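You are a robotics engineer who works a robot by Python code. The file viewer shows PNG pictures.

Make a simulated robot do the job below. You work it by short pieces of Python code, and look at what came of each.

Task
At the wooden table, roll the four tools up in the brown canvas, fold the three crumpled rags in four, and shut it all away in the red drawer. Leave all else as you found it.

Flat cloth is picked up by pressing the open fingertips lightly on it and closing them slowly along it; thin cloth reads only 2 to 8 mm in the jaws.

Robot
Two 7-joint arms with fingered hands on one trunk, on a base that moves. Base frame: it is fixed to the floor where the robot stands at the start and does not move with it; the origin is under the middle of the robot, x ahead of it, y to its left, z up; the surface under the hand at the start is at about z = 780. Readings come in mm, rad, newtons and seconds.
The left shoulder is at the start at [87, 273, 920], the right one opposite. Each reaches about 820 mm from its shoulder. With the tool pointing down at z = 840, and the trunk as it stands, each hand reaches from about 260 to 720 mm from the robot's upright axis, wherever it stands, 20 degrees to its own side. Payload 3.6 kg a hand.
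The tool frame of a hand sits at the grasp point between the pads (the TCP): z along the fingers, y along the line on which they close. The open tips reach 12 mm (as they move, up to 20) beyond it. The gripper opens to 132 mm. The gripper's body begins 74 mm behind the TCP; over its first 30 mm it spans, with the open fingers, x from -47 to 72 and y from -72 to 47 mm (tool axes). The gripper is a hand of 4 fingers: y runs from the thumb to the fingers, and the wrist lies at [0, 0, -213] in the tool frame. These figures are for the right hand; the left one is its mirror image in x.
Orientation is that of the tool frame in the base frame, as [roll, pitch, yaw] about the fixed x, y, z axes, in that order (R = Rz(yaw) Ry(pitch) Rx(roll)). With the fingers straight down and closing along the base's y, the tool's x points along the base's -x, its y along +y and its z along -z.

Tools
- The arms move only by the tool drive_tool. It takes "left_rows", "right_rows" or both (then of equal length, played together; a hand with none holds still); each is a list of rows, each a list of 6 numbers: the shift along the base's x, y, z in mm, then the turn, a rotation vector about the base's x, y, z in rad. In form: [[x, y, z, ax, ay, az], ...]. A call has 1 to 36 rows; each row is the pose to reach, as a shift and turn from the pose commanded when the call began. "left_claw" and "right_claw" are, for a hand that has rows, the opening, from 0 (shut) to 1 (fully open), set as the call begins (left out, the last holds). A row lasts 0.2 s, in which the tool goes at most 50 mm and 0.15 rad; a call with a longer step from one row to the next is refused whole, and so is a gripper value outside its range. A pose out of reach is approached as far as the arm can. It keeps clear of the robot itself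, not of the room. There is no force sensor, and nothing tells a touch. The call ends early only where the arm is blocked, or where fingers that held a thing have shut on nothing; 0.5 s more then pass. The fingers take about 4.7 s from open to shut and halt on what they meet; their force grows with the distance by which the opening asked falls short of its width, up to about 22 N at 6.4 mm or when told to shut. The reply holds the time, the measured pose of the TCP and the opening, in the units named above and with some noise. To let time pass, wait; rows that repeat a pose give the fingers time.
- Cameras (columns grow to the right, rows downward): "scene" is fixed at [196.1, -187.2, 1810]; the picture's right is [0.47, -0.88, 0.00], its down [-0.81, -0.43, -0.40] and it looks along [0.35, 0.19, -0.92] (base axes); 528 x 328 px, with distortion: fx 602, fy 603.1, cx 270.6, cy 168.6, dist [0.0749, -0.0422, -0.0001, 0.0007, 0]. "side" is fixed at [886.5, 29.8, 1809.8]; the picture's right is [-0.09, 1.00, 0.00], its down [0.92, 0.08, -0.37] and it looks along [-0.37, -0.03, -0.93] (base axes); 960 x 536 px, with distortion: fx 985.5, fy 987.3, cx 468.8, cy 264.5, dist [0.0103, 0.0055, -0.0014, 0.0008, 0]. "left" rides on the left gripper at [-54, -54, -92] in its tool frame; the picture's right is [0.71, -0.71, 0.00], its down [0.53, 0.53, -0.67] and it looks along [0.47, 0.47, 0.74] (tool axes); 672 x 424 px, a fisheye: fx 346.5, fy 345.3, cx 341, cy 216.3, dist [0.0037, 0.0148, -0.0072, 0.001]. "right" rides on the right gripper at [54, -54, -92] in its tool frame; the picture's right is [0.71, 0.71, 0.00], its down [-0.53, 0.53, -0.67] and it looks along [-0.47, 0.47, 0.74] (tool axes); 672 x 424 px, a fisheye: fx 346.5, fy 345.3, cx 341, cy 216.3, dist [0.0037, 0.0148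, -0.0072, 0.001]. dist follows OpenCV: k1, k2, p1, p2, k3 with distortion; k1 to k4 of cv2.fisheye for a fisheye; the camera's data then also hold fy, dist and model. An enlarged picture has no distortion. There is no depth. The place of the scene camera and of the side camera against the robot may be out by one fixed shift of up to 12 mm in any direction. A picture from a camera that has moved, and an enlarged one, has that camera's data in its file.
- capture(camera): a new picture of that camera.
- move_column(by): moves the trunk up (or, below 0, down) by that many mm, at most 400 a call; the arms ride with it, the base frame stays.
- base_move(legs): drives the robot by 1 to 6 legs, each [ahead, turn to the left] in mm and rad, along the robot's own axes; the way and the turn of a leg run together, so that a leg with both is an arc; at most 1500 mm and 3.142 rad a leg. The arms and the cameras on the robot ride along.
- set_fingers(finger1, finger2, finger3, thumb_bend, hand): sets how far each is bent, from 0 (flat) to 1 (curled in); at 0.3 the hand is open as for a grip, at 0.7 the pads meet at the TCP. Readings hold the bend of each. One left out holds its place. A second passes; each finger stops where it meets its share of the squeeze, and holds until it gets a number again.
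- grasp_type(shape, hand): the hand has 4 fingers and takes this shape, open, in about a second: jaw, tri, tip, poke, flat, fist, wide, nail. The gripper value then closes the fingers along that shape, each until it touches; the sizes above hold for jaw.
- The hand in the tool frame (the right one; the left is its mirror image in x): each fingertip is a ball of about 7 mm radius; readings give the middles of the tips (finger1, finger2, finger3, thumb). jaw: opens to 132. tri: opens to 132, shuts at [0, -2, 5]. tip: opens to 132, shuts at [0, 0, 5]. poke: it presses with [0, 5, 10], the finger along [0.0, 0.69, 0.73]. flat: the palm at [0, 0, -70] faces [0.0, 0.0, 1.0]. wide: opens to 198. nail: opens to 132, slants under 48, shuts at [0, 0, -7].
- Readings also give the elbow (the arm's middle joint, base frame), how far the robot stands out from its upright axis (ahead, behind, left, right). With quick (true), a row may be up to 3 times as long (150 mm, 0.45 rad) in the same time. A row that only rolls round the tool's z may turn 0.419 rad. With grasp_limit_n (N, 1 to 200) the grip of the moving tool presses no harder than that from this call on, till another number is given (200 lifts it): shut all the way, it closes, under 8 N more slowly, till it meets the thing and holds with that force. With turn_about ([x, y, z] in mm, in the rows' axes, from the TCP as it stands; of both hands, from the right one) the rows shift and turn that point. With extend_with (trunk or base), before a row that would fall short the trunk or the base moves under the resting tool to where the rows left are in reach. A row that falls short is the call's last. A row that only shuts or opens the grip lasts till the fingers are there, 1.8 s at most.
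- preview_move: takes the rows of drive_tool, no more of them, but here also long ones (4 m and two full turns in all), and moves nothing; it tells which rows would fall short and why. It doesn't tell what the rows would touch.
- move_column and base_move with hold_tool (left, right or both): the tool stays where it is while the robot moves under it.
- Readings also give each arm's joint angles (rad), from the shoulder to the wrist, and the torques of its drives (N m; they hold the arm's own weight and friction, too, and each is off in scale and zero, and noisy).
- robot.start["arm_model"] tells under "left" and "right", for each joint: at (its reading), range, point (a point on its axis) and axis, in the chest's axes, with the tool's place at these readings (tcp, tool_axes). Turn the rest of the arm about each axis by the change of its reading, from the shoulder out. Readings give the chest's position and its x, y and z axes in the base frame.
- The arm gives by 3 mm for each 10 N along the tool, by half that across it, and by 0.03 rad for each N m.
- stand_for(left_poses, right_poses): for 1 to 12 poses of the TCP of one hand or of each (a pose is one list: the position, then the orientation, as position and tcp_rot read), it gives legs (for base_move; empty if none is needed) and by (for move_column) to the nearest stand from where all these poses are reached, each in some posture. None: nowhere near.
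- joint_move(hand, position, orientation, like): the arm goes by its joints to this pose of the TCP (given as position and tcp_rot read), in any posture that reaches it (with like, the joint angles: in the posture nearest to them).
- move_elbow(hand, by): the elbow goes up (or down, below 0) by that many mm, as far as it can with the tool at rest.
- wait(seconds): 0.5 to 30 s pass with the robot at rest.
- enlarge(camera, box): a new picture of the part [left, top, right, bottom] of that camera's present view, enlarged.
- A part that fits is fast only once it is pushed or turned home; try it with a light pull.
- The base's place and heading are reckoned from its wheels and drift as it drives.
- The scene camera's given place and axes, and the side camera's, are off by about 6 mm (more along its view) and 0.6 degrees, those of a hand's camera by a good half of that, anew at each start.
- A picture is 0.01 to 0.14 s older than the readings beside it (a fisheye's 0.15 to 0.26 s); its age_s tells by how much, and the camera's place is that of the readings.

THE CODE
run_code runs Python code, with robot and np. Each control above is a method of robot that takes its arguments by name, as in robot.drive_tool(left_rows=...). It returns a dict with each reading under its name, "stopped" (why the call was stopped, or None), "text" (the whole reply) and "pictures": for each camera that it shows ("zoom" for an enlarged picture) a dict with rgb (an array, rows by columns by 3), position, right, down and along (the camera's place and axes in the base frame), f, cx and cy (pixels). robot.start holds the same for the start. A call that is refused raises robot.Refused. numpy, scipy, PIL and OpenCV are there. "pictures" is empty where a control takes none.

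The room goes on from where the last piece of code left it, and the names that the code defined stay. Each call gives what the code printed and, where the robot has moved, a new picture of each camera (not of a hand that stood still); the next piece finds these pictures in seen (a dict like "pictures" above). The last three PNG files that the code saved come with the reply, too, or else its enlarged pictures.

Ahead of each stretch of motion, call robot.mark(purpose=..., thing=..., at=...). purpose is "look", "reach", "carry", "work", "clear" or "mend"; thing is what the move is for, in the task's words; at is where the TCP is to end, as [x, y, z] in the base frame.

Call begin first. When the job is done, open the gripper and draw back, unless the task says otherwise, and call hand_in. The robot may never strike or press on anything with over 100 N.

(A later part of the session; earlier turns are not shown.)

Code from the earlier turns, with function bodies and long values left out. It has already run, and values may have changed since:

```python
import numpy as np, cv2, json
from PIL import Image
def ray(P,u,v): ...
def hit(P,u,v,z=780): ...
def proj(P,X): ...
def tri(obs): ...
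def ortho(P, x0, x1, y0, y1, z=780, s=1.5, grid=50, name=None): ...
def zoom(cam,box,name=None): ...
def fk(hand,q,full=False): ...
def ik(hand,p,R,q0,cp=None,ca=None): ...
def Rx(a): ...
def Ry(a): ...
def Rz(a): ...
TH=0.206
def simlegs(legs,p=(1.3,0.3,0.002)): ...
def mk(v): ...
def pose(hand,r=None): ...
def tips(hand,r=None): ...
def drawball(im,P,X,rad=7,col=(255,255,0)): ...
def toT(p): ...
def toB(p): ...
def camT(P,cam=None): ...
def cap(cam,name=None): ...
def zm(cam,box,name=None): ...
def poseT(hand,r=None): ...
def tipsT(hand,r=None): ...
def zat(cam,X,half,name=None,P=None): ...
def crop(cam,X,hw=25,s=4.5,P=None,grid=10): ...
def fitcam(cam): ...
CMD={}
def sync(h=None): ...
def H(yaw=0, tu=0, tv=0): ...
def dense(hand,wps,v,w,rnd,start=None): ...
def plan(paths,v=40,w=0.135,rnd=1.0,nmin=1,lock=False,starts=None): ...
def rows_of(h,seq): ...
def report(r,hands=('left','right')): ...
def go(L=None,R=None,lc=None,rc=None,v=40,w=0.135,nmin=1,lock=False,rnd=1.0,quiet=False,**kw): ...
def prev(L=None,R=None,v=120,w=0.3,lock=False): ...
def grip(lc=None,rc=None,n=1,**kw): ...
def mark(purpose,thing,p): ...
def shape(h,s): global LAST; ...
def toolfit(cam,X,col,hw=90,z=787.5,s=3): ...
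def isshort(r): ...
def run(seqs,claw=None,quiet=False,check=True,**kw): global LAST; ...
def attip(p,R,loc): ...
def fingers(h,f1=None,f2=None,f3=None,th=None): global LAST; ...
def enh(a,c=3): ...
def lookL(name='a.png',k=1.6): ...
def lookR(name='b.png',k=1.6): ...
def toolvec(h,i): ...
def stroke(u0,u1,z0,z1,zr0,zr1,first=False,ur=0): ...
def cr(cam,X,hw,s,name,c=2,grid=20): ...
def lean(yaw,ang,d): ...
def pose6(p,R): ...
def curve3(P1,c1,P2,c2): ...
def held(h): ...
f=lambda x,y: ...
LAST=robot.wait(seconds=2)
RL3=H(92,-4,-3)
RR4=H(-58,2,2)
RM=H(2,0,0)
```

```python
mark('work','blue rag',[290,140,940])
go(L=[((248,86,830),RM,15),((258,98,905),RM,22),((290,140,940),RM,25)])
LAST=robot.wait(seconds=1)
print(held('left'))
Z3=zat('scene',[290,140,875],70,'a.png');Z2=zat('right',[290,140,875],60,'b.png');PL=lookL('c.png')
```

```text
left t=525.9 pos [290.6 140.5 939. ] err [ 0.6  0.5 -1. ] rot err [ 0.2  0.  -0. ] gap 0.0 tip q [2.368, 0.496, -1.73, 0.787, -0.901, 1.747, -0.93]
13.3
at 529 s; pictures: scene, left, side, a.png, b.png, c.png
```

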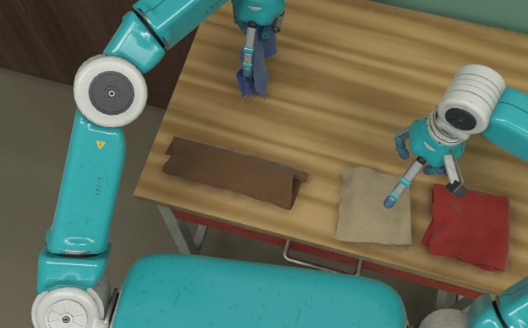

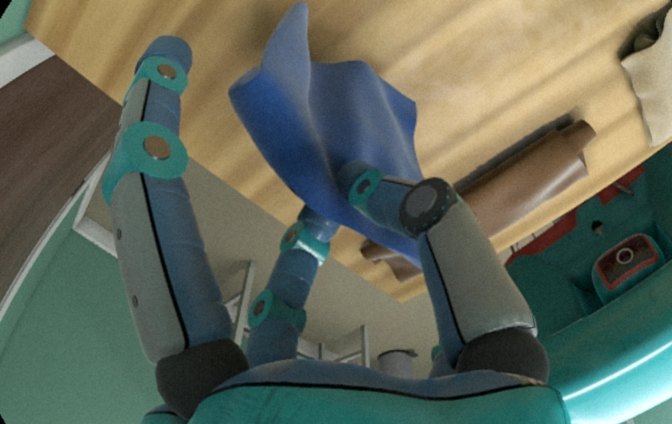

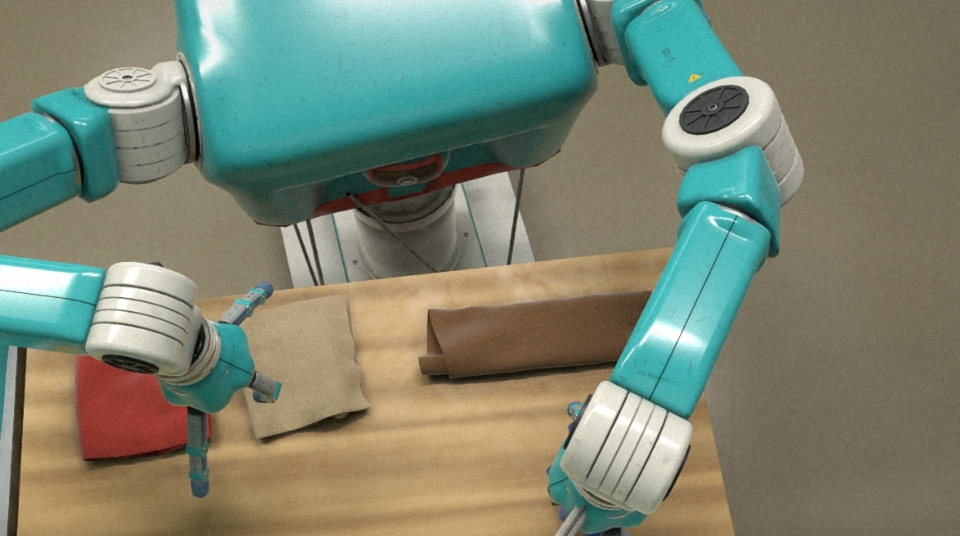

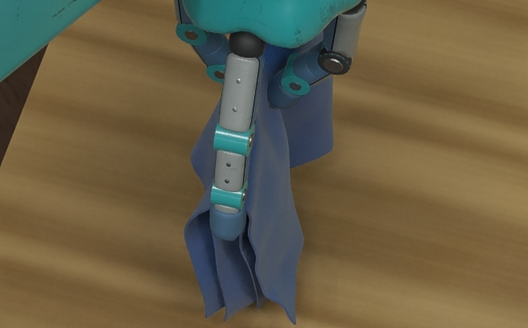

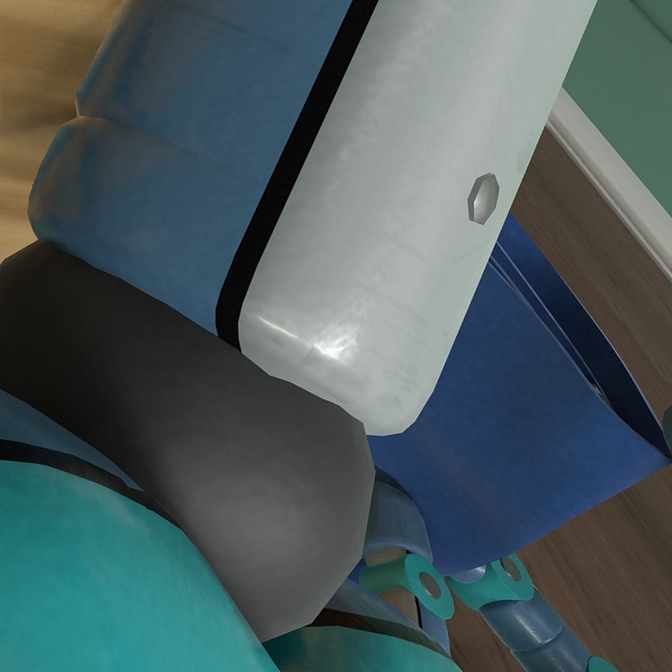

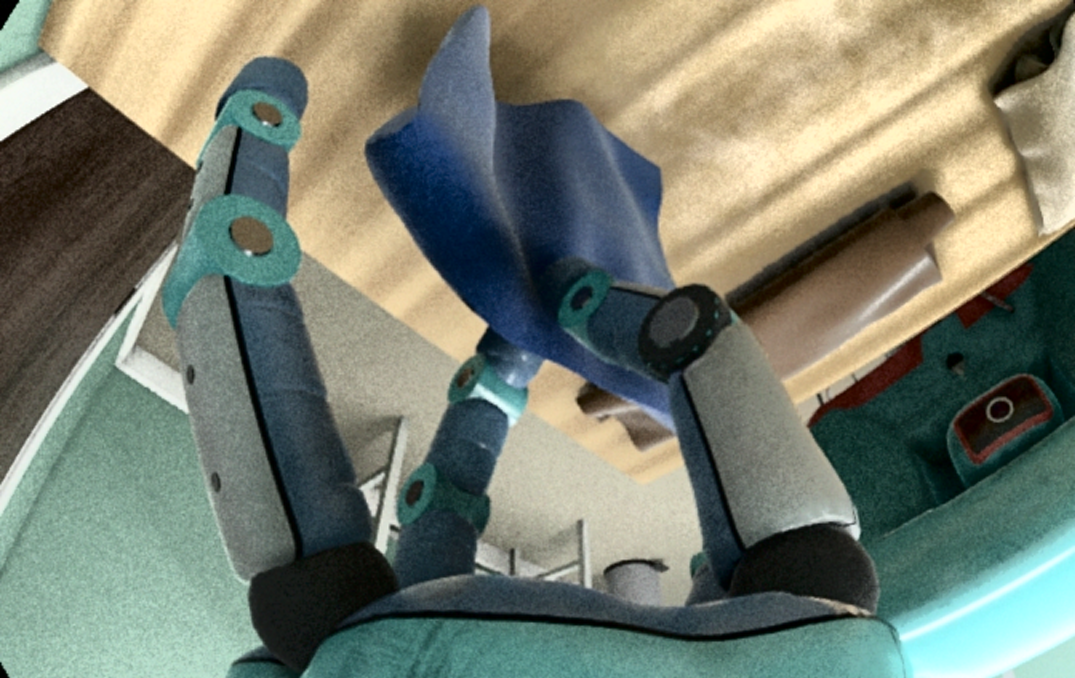

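```python
mark('work','blue rag',[194,165,806])
RP=H(90,13,0)
go(L=[((318,160,940),H(60,2,0)),((318,165,932),H(90,5,0)),((295,165,906),H(90,7,0),16),((208,165,822),H(90,12,0),18),((194,165,806),RP,10)],w=0.11)
print(held('left'),tipsT('left'))
cr('scene',[245,165,785],100,4.5,'a.png');cr('side',[245,165,785],100,4.5,'b.png');lookL('c.png')
```

```text
left t=534.8 pos [194.2 165.7 805.8] err [ 0.2  0.7 -0.2] rot err [ 0.1  0.2 -0.3] gap 0.0 tip q [2.578, 0.831, -2.112, 1.909, -1.049, 0.932, 1.091]
13.3 [[196.09 240.88 801.58]
 [187.29 165.93 798.28]
 [194.44  90.69 801.49]
 [200.26 165.86 801.23]]
at 535 s; pictures: scene, left, side, a.png, b.png, c.png
```

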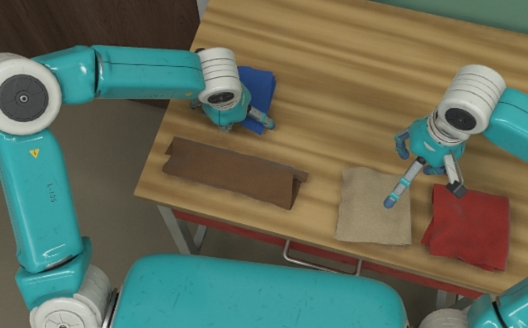

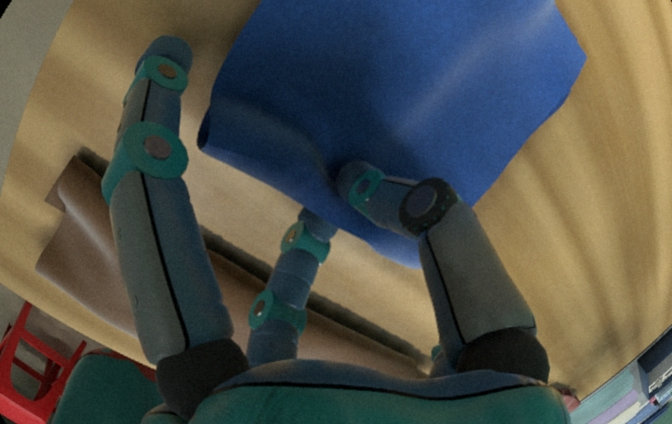

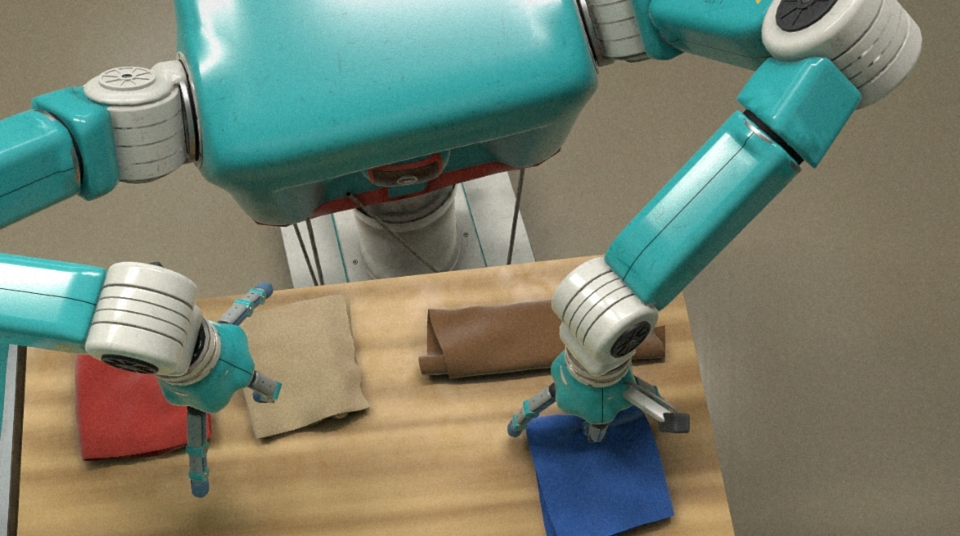

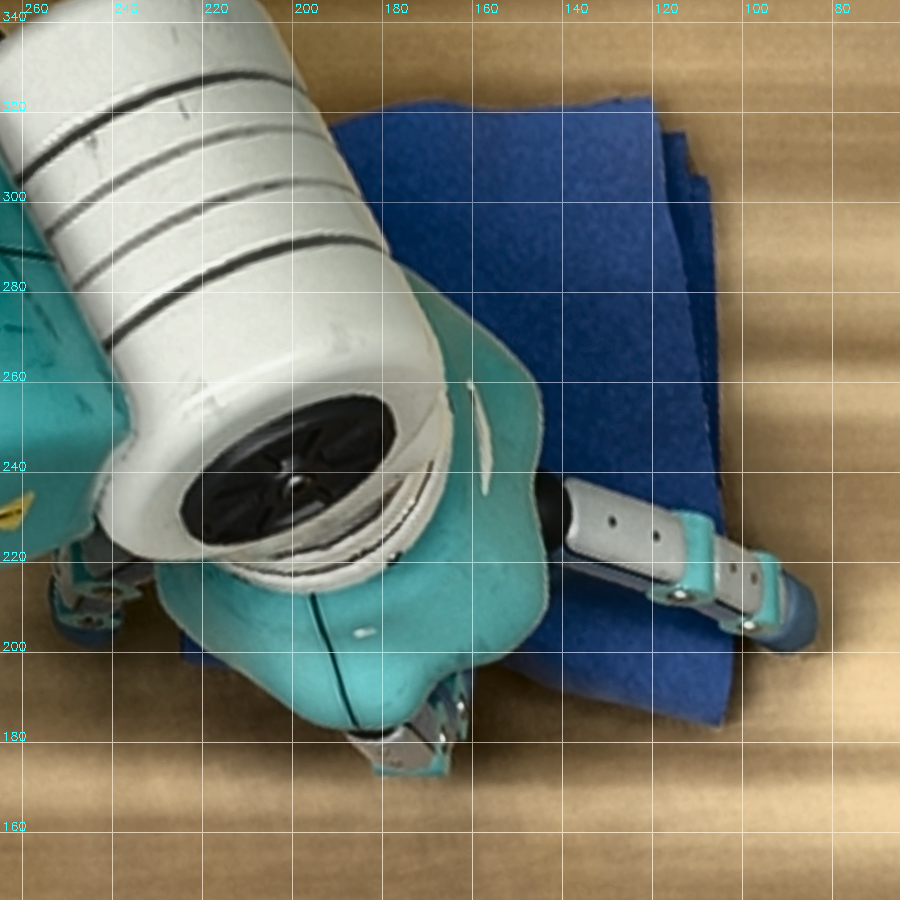

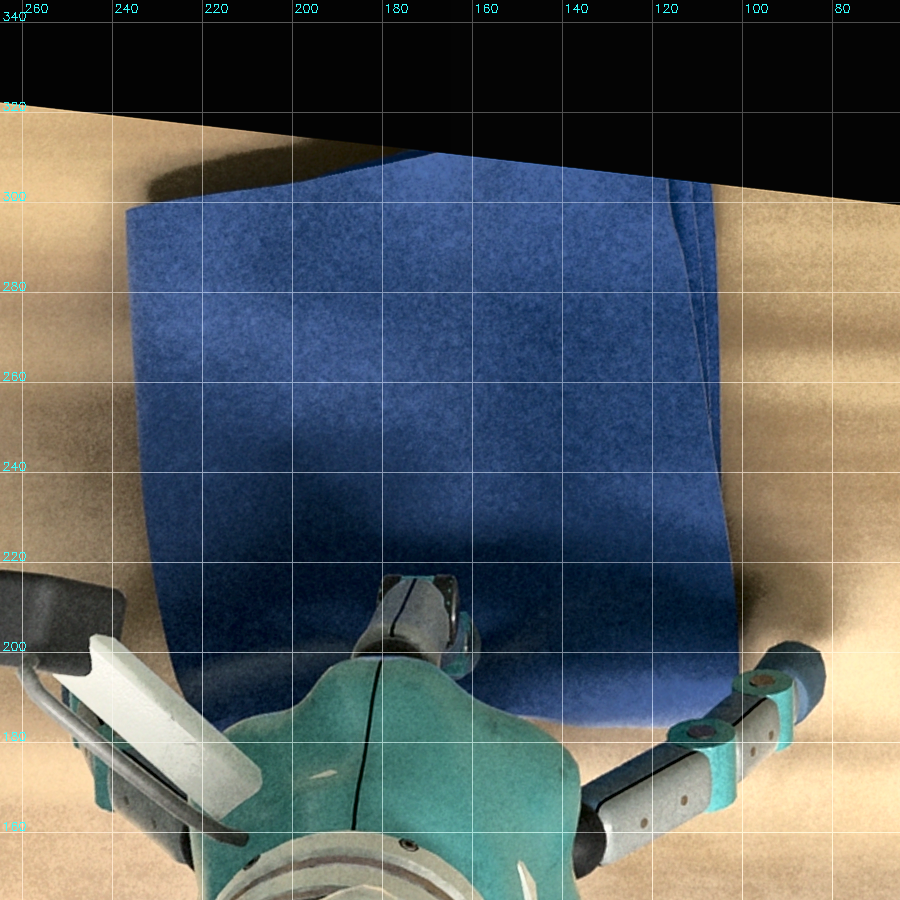

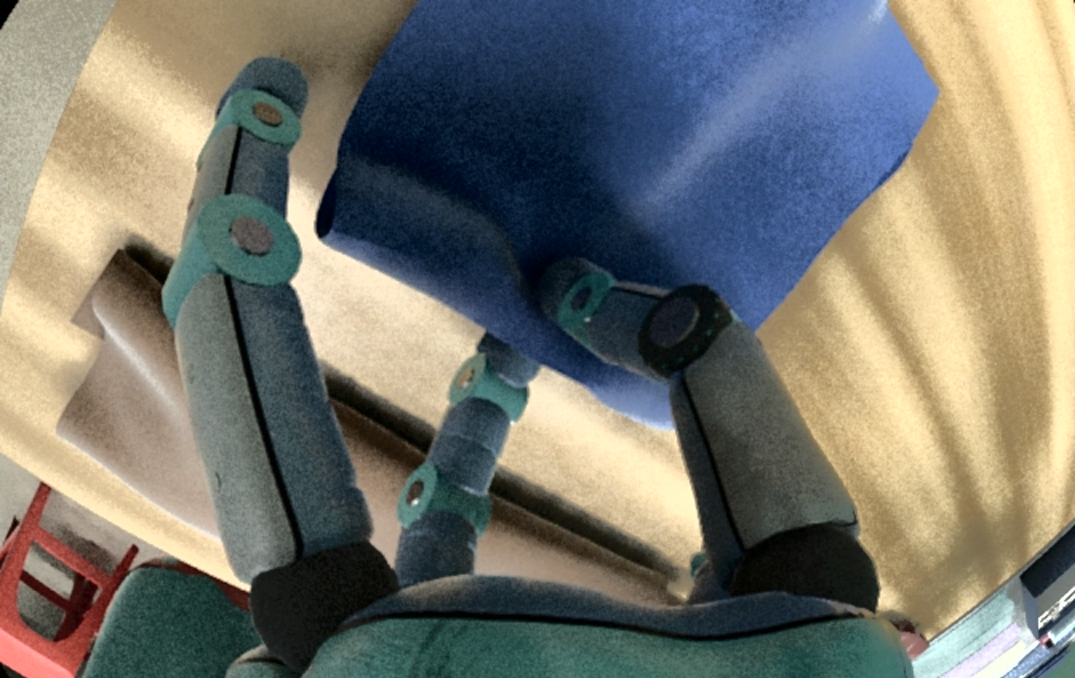

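```python
mark('clear','blue rag',[172,170,880])
go(L=[((185,165,808),RP,2.2)],lc=30,nmin=5,quiet=True)
go(L=[((176,165,818),RP,10),((172,168,850),H(90,10,0),14),((165,200,895),H(60,5,-5),22)])
cr('side',[245,165,785],100,4.5,'a.png')
mark('reach','red drawer',[-160,-252,900])
LAST=robot.base_move(legs=[[-281,-0.153]]);sync()
print(LAST['stopped'],LAST['robot x, y, heading'],toT([*LAST['robot x, y, heading'][:2],0]),np.degrees(LAST['robot x, y, heading'][2]-TH),CMD['left'][0],CMD['right'][0])
```

```text
left t=538.4 pos [164.6 200.9 894.6] err [-0.4  0.9 -0.4] rot err [-0.1  0.1  0. ] gap 30.4 tip q [2.52, 1.077, -1.847, 1.819, -0.887, 1.314, 0.396]
None [-35.7, -211.4, 0.213] [-546.28  -27.54    0.  ] 0.40107045659157664 [-90.14 118.65 894.9 ] [-159.74 -246.23  900.8 ]
at 541 s; pictures: scene, right, left, side, a.png
```

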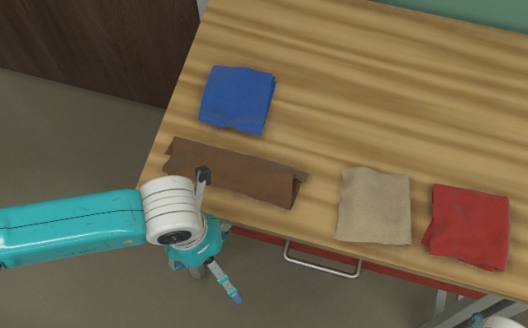

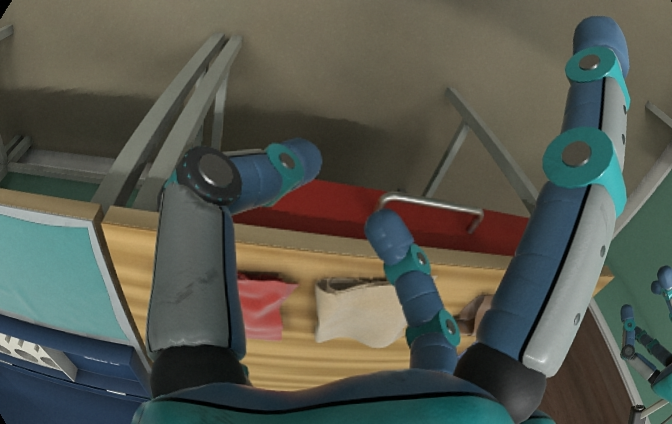

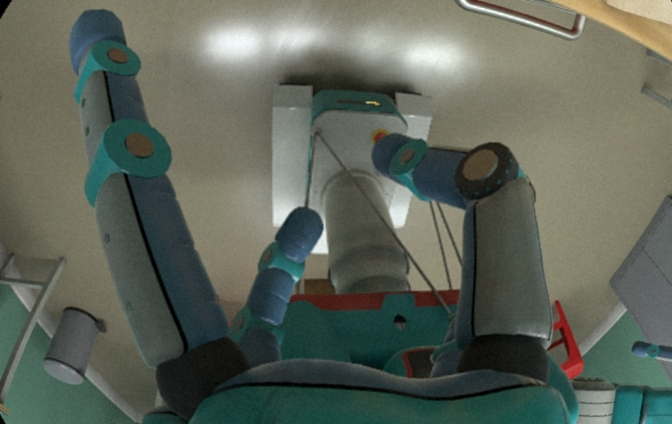

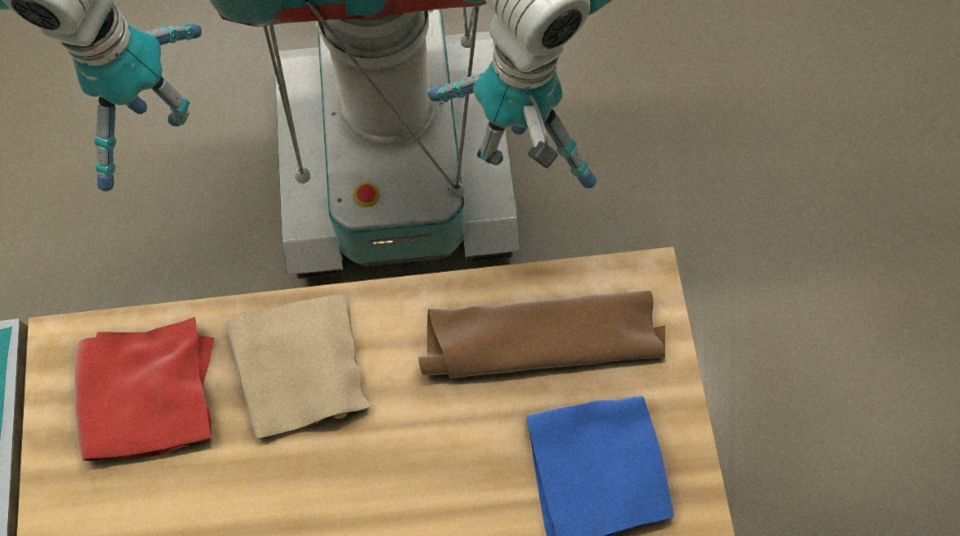

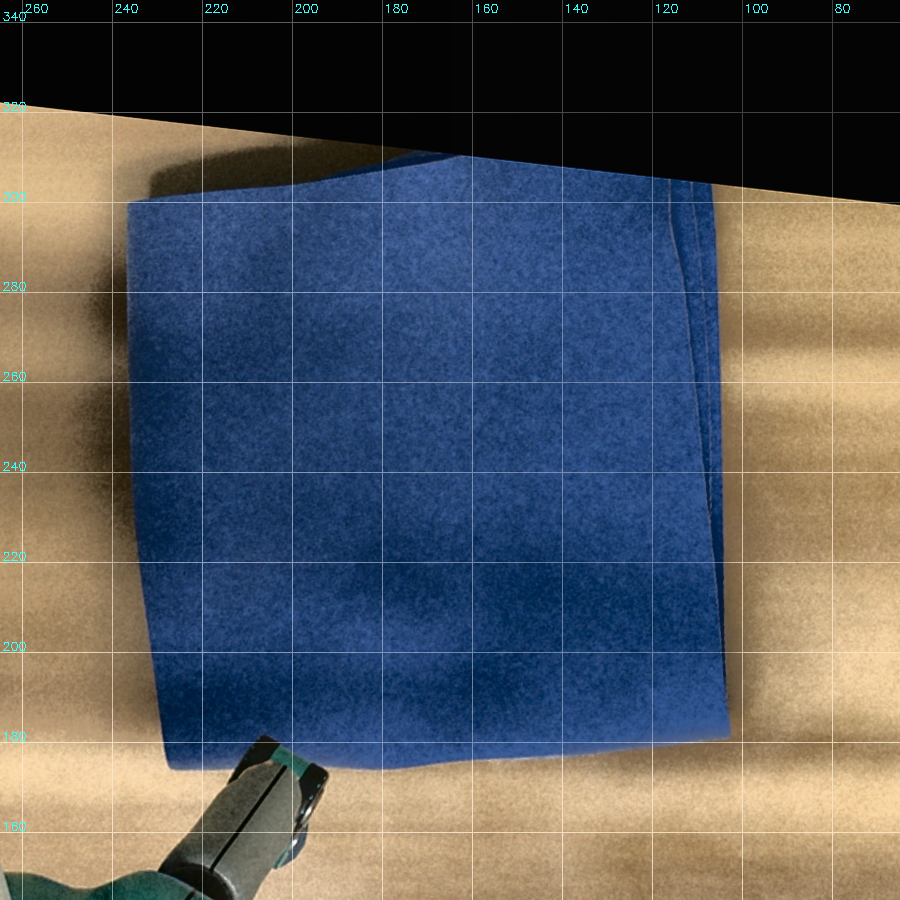

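```python
Z3=zat('scene',[-30,-62,680],60,'a.png');Z2=zm('right',[365,150,505,290],'b.png');Z1=zm('left',[440,0,600,90],'c.png')
print(Z1['rgb'].shape)
```

```text
(672, 672, 3)
at 541 s; pictures: a.png, b.png, c.png
```

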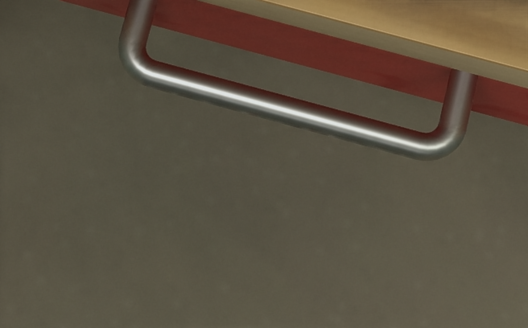

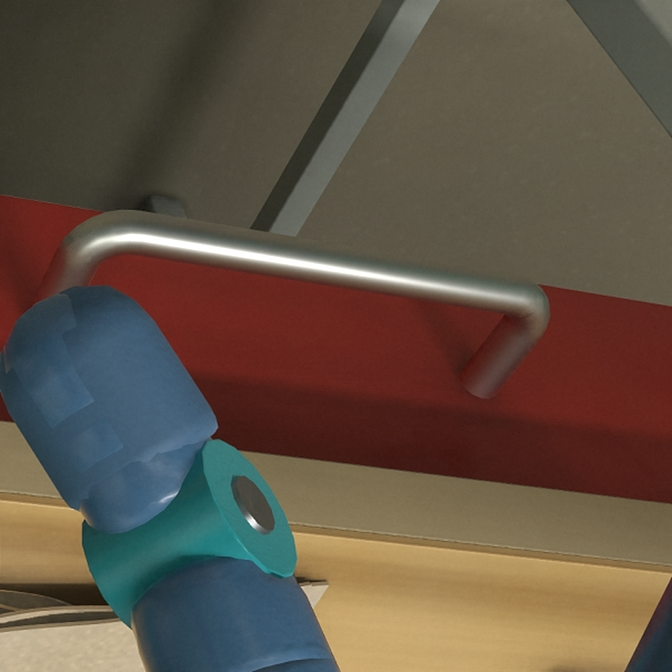

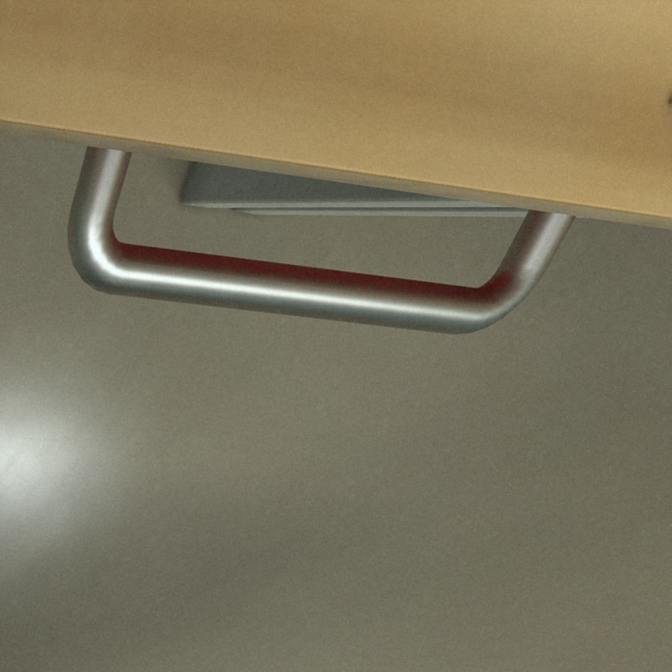

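```python
import inspect
print(poseT('left'),poseT('right'))
cap('scene','a.png'); cap('side','b.png')
```

```text
(array([-90.14, 118.65, 894.9 ]), array([[-0.63, -0.78,  0.07],
       [-0.78,  0.62, -0.1 ],
       [ 0.03, -0.12, -0.99]])) (array([-159.74, -246.23,  900.8 ]), array([[-0.88,  0.47,  0.02],
       [ 0.47,  0.87,  0.11],
       [ 0.03,  0.1 , -0.99]]))
at 541 s; pictures: a.png, b.png
```

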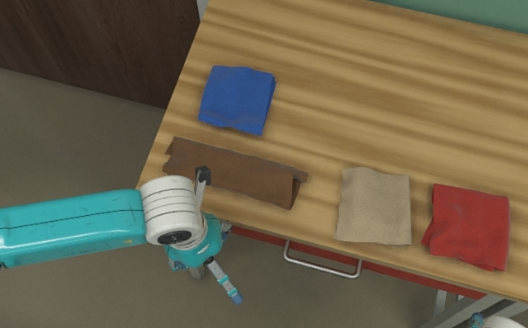

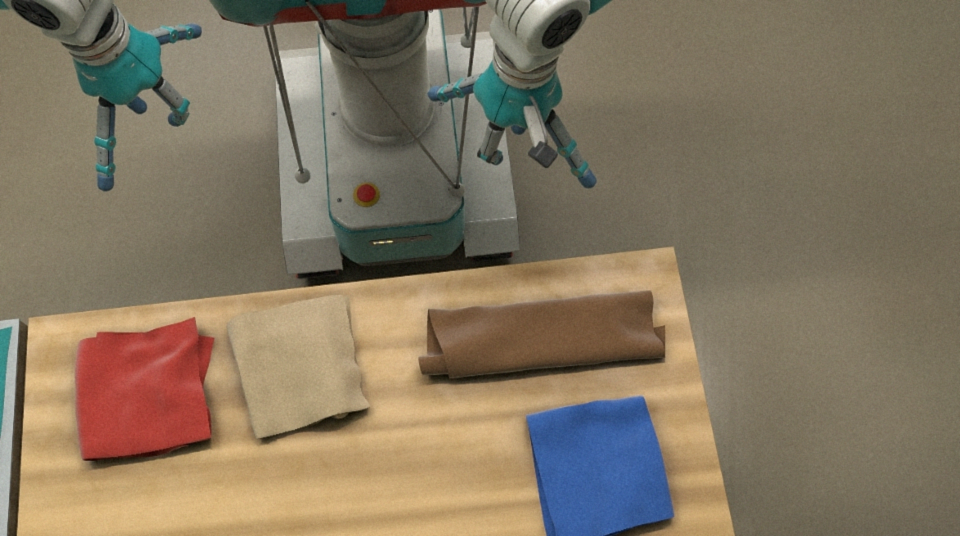

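```python
PL=lookL('a.png'); PR=lookR('b.png')
Image.fromarray(Z3['rgb']).save('c.png')
for nm,Z in (('Z1',Z1),('Z2',Z2),('Z3',Z3)): print(nm,Z['rgb'].shape,Z['position'])
print(tri([(Z3,137,68),(Z2,530,303),(Z1,95,265)]))
print(tri([(Z3,445,147),(Z2,95,240),(Z1,495,308)]))
print(tri([(Z3,137,68),(Z2,95,240),(Z1,95,265)]))
print(tri([(Z3,445,147),(Z2,530,303),(Z1,495,308)]))
```

```text
Z1 (672, 672, 3) [-19.82 137.87 990.9 ]
Z2 (672, 672, 3) [-235.23 -277.96  989.4 ]
Z3 (328, 528, 3) [-301.73  -50.75 1794.96]
(array([-13.64,   3.32, 705.32]), [4.3, 2.1, 2.3])
(array([ -10.37, -128.76,  704.5 ]), [3.7, 1.6, 2.4])
(array([ 15.85, -38.42, 624.95]), [43.2, 58.9, 30.3])
(array([-35.12, -88.12, 766.69]), [39.7, 41.6, 25.6])
at 541 s; pictures: a.png, b.png, c.png
```

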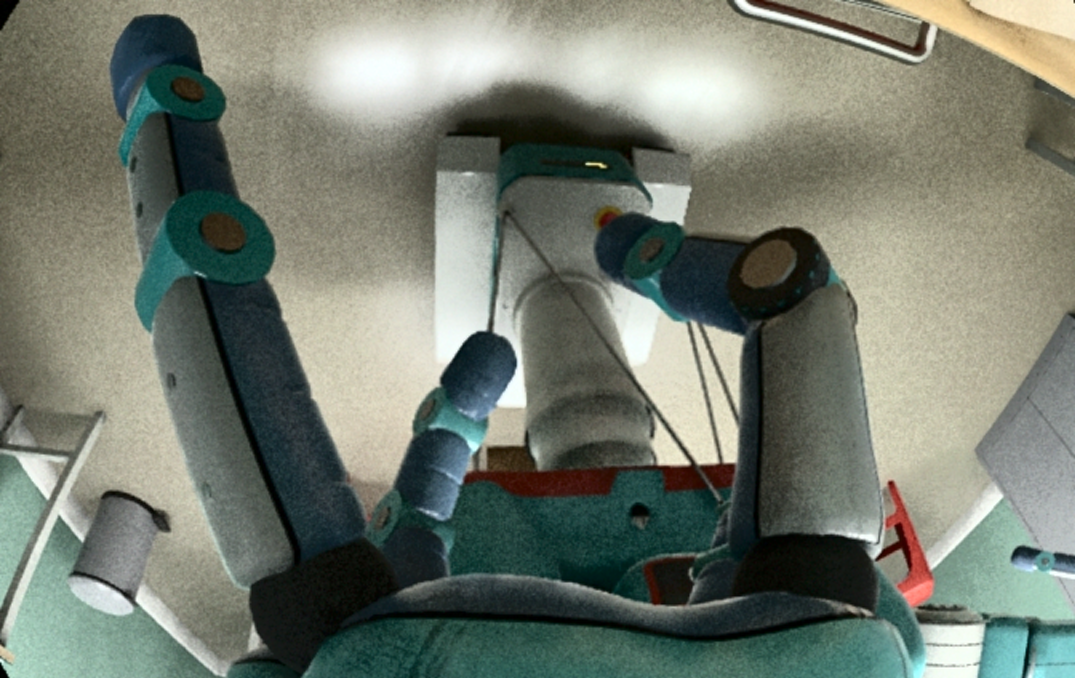

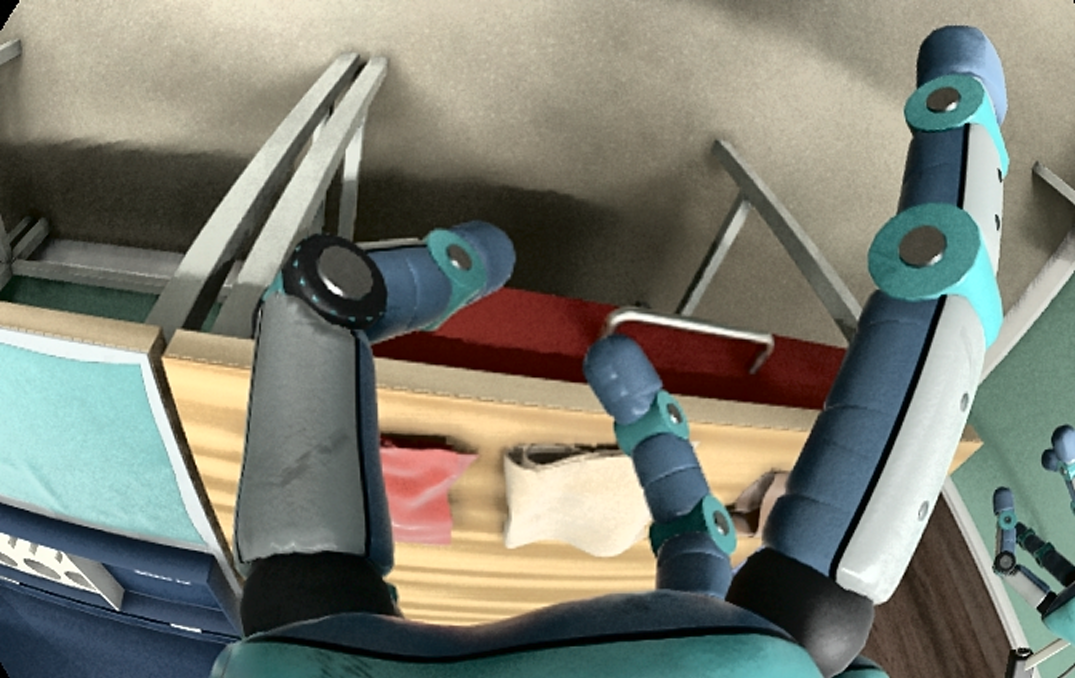

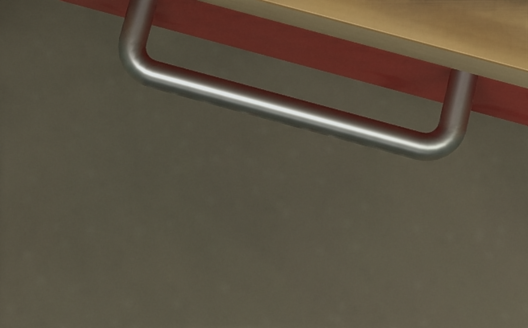

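```python
print(tri([(Z2,530,303),(Z1,95,265)]))
print(tri([(Z2,95,240),(Z1,495,308)]))
print(tri([(Z3,137,68),(Z2,530,303)]),tri([(Z3,137,68),(Z1,95,265)]))
print(tri([(Z3,445,147),(Z2,95,240)]),tri([(Z3,445,147),(Z1,495,308)]))
Image.fromarray(Z1['rgb']).save('a.png');Image.fromarray(Z2['rgb']).save('b.png')
Zd=zm('right',[220,120,620,320],'c.png');print(Zd['rgb'].shape)
```

```text
(array([-15.19,   4.83, 704.97]), [0.1, 0.1])
(array([ -11.64, -127.08,  704.57]), [0.7, 0.7])
(array([-13.45,   2.04, 706.97]), [3.1, 3.1]) (array([-12.45,   2.17, 702.75]), [3.2, 3.2])
(array([ -10.27, -129.63,  706.77]), [2.5, 2.5]) (array([  -9.6 , -130.84,  701.39]), [2.7, 2.7])
(672, 672, 3)
at 541 s; pictures: a.png, b.png, c.png
```

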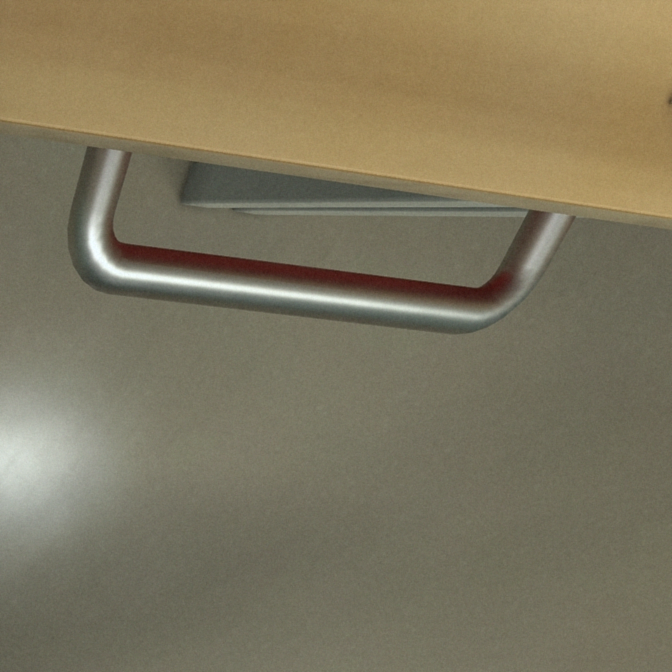

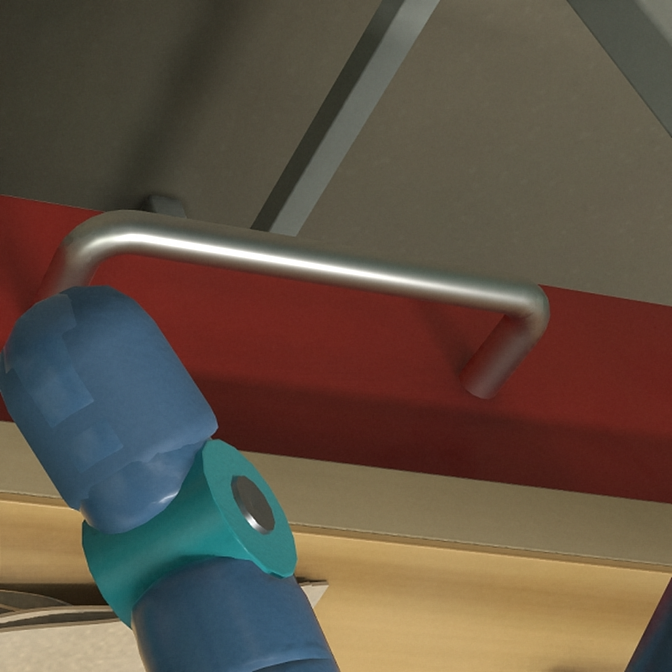

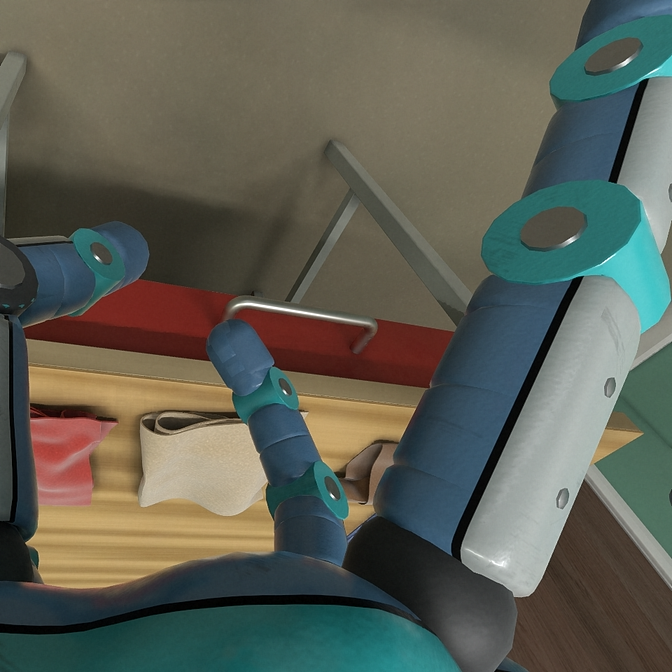

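```python
pb=hit(Z2,480,388,705);print('post base',pb)
def hitu(P,x,y,u):
    o,d=ray(P,x,y);return o+d*(u-o[0])/d[0]
for px in [(10,196),(300,243),(660,303)]:print('bottom',hitu(Z2,*px,pb[0]))
for px in [(10,492),(300,527),(660,565)]:print('table top edge',hit(Z2,*px,779))
for px in [(10,422),(300,458),(660,500)]:print('table lower edge',hitu(Z2,*px,12))
for px in [(10,122),(330,172),(660,224)]:print('table top edge L',hit(Z1,*px,777))
# bar diam
print(np.linalg.norm(hit(Z1,300,267,705)-hit(Z1,296,313,705)))
print('bar mid L',hit(Z1,130,271,705),hit(Z1,460,309,705))
print('bar mid R',hit(Z2,140,232,705),hit(Z2,500,297,705))
print(LAST['text'] if 'text' in LAST else '')
```

```text
post base [ 19.59  10.38 705.  ]
bottom [  19.59 -131.54  652.01]
bottom [ 19.59 -32.66 649.89]
bottom [ 19.59 108.38 647.8 ]
table top edge [   6.38 -156.67  779.  ]
table top edge [  6.54 -81.67 779.  ]
table top edge [  4.65  23.26 779.  ]
table lower edge [  12.   -150.27  751.75]
table lower edge [ 12.   -69.61 750.87]
table lower edge [ 12.    45.96 748.59]
table top edge L [  3.3   63.95 777.  ]
table top edge L [  3.68  -6.1  777.  ]
table top edge L [  4.07 -88.36 777.  ]
11.667547419384945
bar mid L [-15.53  -6.03 705.  ] [ -13.65 -114.67  705.  ]
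bar mid R [ -16.25 -116.8   705.  ] [-15.39  -5.43 705.  ]
time_s: 540.6
left_position: [380.9, 25.0, 894.9]
left_tcp_rot: [-3.023, -0.033, -2.042]
left_finger_gap: 30.4
left_shape: tip
left_bend: [0.05, 0.61, 0.1, 0.61]
left_fingertips: [[-95.8, -0.4, -9.4], [0.4, 22.6, 4.7], [90.5, 0.1, -5.1], [-0.1, -21.3, 5.2]]
left_joint angles: [2.519, 1.075, -1.847, 1.819, -0.887, 1.316, 0.391]
left_joint torques: [10.14, 0.57, 4.81, -3.56, -0.03, -0.22, -0.06]
left_elbow: [156.1, 245.9, 1127.0]
right_position: [387.4, -346.4, 900.8]
right_tcp_rot: [3.04, -0.035, 2.855]
right_finger_gap: 29.6
right_shape: tip
right_bend: [0.06, 0.61, 0.05, 0.61]
right_fingertips: [[96.3, -0.5, -9.2], [-0.1, 20.9, 3.9], [-95.7, 0.4, -8.7], [0.3, -21.2, 5.0]]
right_joint angles: [2.363, 1.428, -1.564, 2.093, 2.225, -1.525, 0.068]
right_joint torques: [8.77, -0.57, 3.3, -3.42, -0.14, 0.15, 0.2]
right_elbow: [301.8, -644.0, 1079.9]
trunk travel left (down, up): [-172.0, 504.0]
robot x, y, heading: [-35.7, -211.4, 0.213]
stands out: [550.0, 260.0, 480.0, 560.0]
chest position: [10.5, -199.2, 895.1]
chest axes: [[0.9535, 0.2056, -0.2203], [-0.2107, 0.9775, 0.0001], [0.2154, 0.0464, 0.9754]]
at 541 s; pictures: none, as the robot has not moved
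```

```python
BAR=np.array([-15,-70,705.])
def gp(s,ang,tv=0,v=-70,dep=8):
    R=H(45,ang,tv); return attip([-15-s,v,705],R,[0,0,-dep])
def pv(path,h='right'):
    s=plan({h:path},120,0.3,0,1,False)
    r=robot.preview_move(**{h+'_rows':rows_of(h,s[h])})
    return [l for l in r['text'].split('\n') if l and not l.startswith(('left_','right_','time','trunk','robot x','stands','chest'))]
g0=gp(0,55)
pre=(g0[0]-g0[1][:,2]*60,g0[1])
print(g0[0],pre[0])
print(pv([pre,g0]))
for s,ang,tv in [(100,55,0),(140,55,0),(200,25,0),(230,22,0),(260,22,0),(260,22,20),(290,22,20)]:
    print(s,ang,tv,pv([pre,g0,gp(s,ang,tv,v=-90)]))
```

```text
[ -8.45 -70.   700.41] [-57.6  -70.   734.83]
['every row is in reach', 'right fingertips at the last pose, as now bent (base frame): [[469.0, -219.0, 649.0], [493.0, -129.0, 684.0], [517.0, -70.0, 760.0], [516.0, -155.0, 709.0]]']
100 55 0 ['every row is in reach', 'right fingertips at the last pose, as now bent (base frame): [[375.0, -259.0, 649.0], [399.0, -169.0, 684.0], [423.0, -110.0, 760.0], [422.0, -195.0, 709.0]]']
140 55 0 ['every row is in reach', 'right fingertips at the last pose, as now bent (base frame): [[336.0, -267.0, 649.0], [360.0, -177.0, 684.0], [384.0, -118.0, 760.0], [383.0, -203.0, 709.0]]']
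200 25 0 ['every row is in reach', 'right fingertips at the last pose, as now bent (base frame): [[255.0, -284.0, 676.0], [291.0, -192.0, 686.0], [348.0, -126.0, 734.0], [324.0, -215.0, 699.0]]']
230 22 0 ['every row is in reach', 'right fingertips at the last pose, as now bent (base frame): [[225.0, -290.0, 680.0], [261.0, -198.0, 686.0], [320.0, -131.0, 730.0], [294.0, -221.0, 698.0]]']
260 22 0 ["right hand would fall short: row 9 (row 9: the arm would meet the robot's body; short by 21.0 mm and 0.052 rad; the last pose is in reach with the trunk moved by 50.0 mm; with extend_with the robot looks for a place from which the rows are in reach)", 'right fingertips at the last pose, as now bent (base frame): [[195.0, -296.0, 680.0], [232.0, -204.0, 686.0], [291.0, -138.0, 730.0], [265.0, -228.0, 698.0]]']
260 22 20 ['right hand would fall short: row 9 (row 9: joint 4 at its end (1 is at the shoulder); short by 91.0 mm and 0.244 rad; the last pose is in reach with the trunk moved by 150.0 mm; with extend_with the robot looks for a place from which the rows are in reach)', 'right fingertips at the last pose, as now bent (base frame): [[198.0, -287.0, 657.0], [230.0, -200.0, 692.0], [288.0, -147.0, 753.0], [265.0, -223.0, 693.0]]']
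290 22 20 ['right hand would fall short: row 8, 9 (row 8: joint 4 at its end (1 is at the shoulder); short by 17.0 mm and 0.035 rad; the last pose is in reach with the trunk moved by 150.0 mm; with extend_with the robot looks for a place from which the rows are in reach)', 'right fingertips at the last pose, as now bent (base frame): [[169.0, -293.0, 657.0], [200.0, -206.0, 692.0], [259.0, -153.0, 753.0], [235.0, -229.0, 693.0]]']
at 541 s; pictures: scene, side
```

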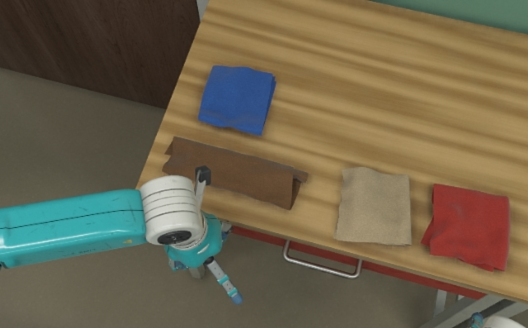

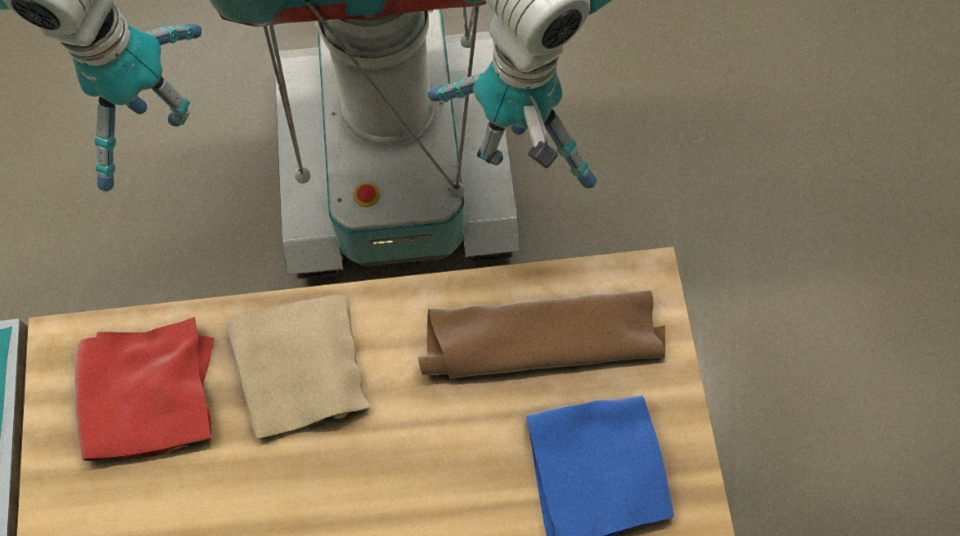

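```python
S=cap('side')
print('left strut foot',tri([(S,457,187),(PL,508/1.6,213/1.6)]))
for pts,poly in [([(440,165),(400,118),(360,68),(330,30)],[(508/1.6,213/1.6),(600/1.6,340/1.6),(720/1.6,500/1.6)])]:
    try: print(curve3(S,pts,PL,poly))
    except Exception as e: print(e)
try: print(curve3(S,[(461,150),(467,80),(472,20)],PL,[(506/1.6,213/1.6),(497/1.6,280/1.6),(490/1.6,335/1.6),(484/1.6,470/1.6)]))
except Exception as e: print(e)
```

```text
left strut foot (array([-333.61,   80.  ,  290.66]), [2.9, 2.9])
(440, 165) [-356.27   55.43  326.61] 0.34 [328.68 148.55]
(400, 118) [-401.59   -1.93  414.73] 0.31 [358.26 189.39]
(360, 68) [-420.87  -51.73  538.68] 0.07 [393.52 237.19]
(330, 30) [-428.69  -84.17  628.19] 0.11 [422.43 275.74]
None
(461, 150) [-356.96   91.14  370.53] 0.17 [312.9  158.04]
(467, 80) [-402.83  106.59  505.61] 0.05 [305.92 216.79]
(472, 20) [-410.94  114.95  644.76] 0.09 [303.18 278.36]
None
at 541 s; pictures: none, as the robot has not moved
```

```python
g0=gp(0,55,v=-75)
pre=(g0[0]-g0[1][:,2]*50,g0[1])
mark('reach','handle of the red drawer',g0[0])
shape('right','jaw')
go(R=[([-125,-120,795],H(28,40,0)),pre],rc=42,v=30,w=0.12)
PR=lookR('a.png');print(tipsT('right'))
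zat('right',[-15,-70,705],110,'b.png')
zat('left',[-25,-70,715],70,'c.png')
```

```text
right jaw [0.29, 0.31, 0.29, 0.33] [[74.3, 0.6, 3.9], [-0.3, 71.0, 6.7], [-73.6, 0.5, 5.2], [0.0, -72.3, 5.2]]
right t=544.8 pos [-49.2 -74.7 728.4] err [ 0.2  0.3 -0.7] rot err [-0.3 -0.2  0. ] gap 40.8 jaw q [2.206, 0.534, -1.934, 2.19, 0.791, -1.445, 0.003]
[[-54.93 -94.17 710.25]
 [-56.41 -55.99 709.54]
 [-34.28 -55.91 740.92]
 [-32.27 -94.59 741.86]]
at 545 s; pictures: scene, right, side, a.png, b.png, c.png
```

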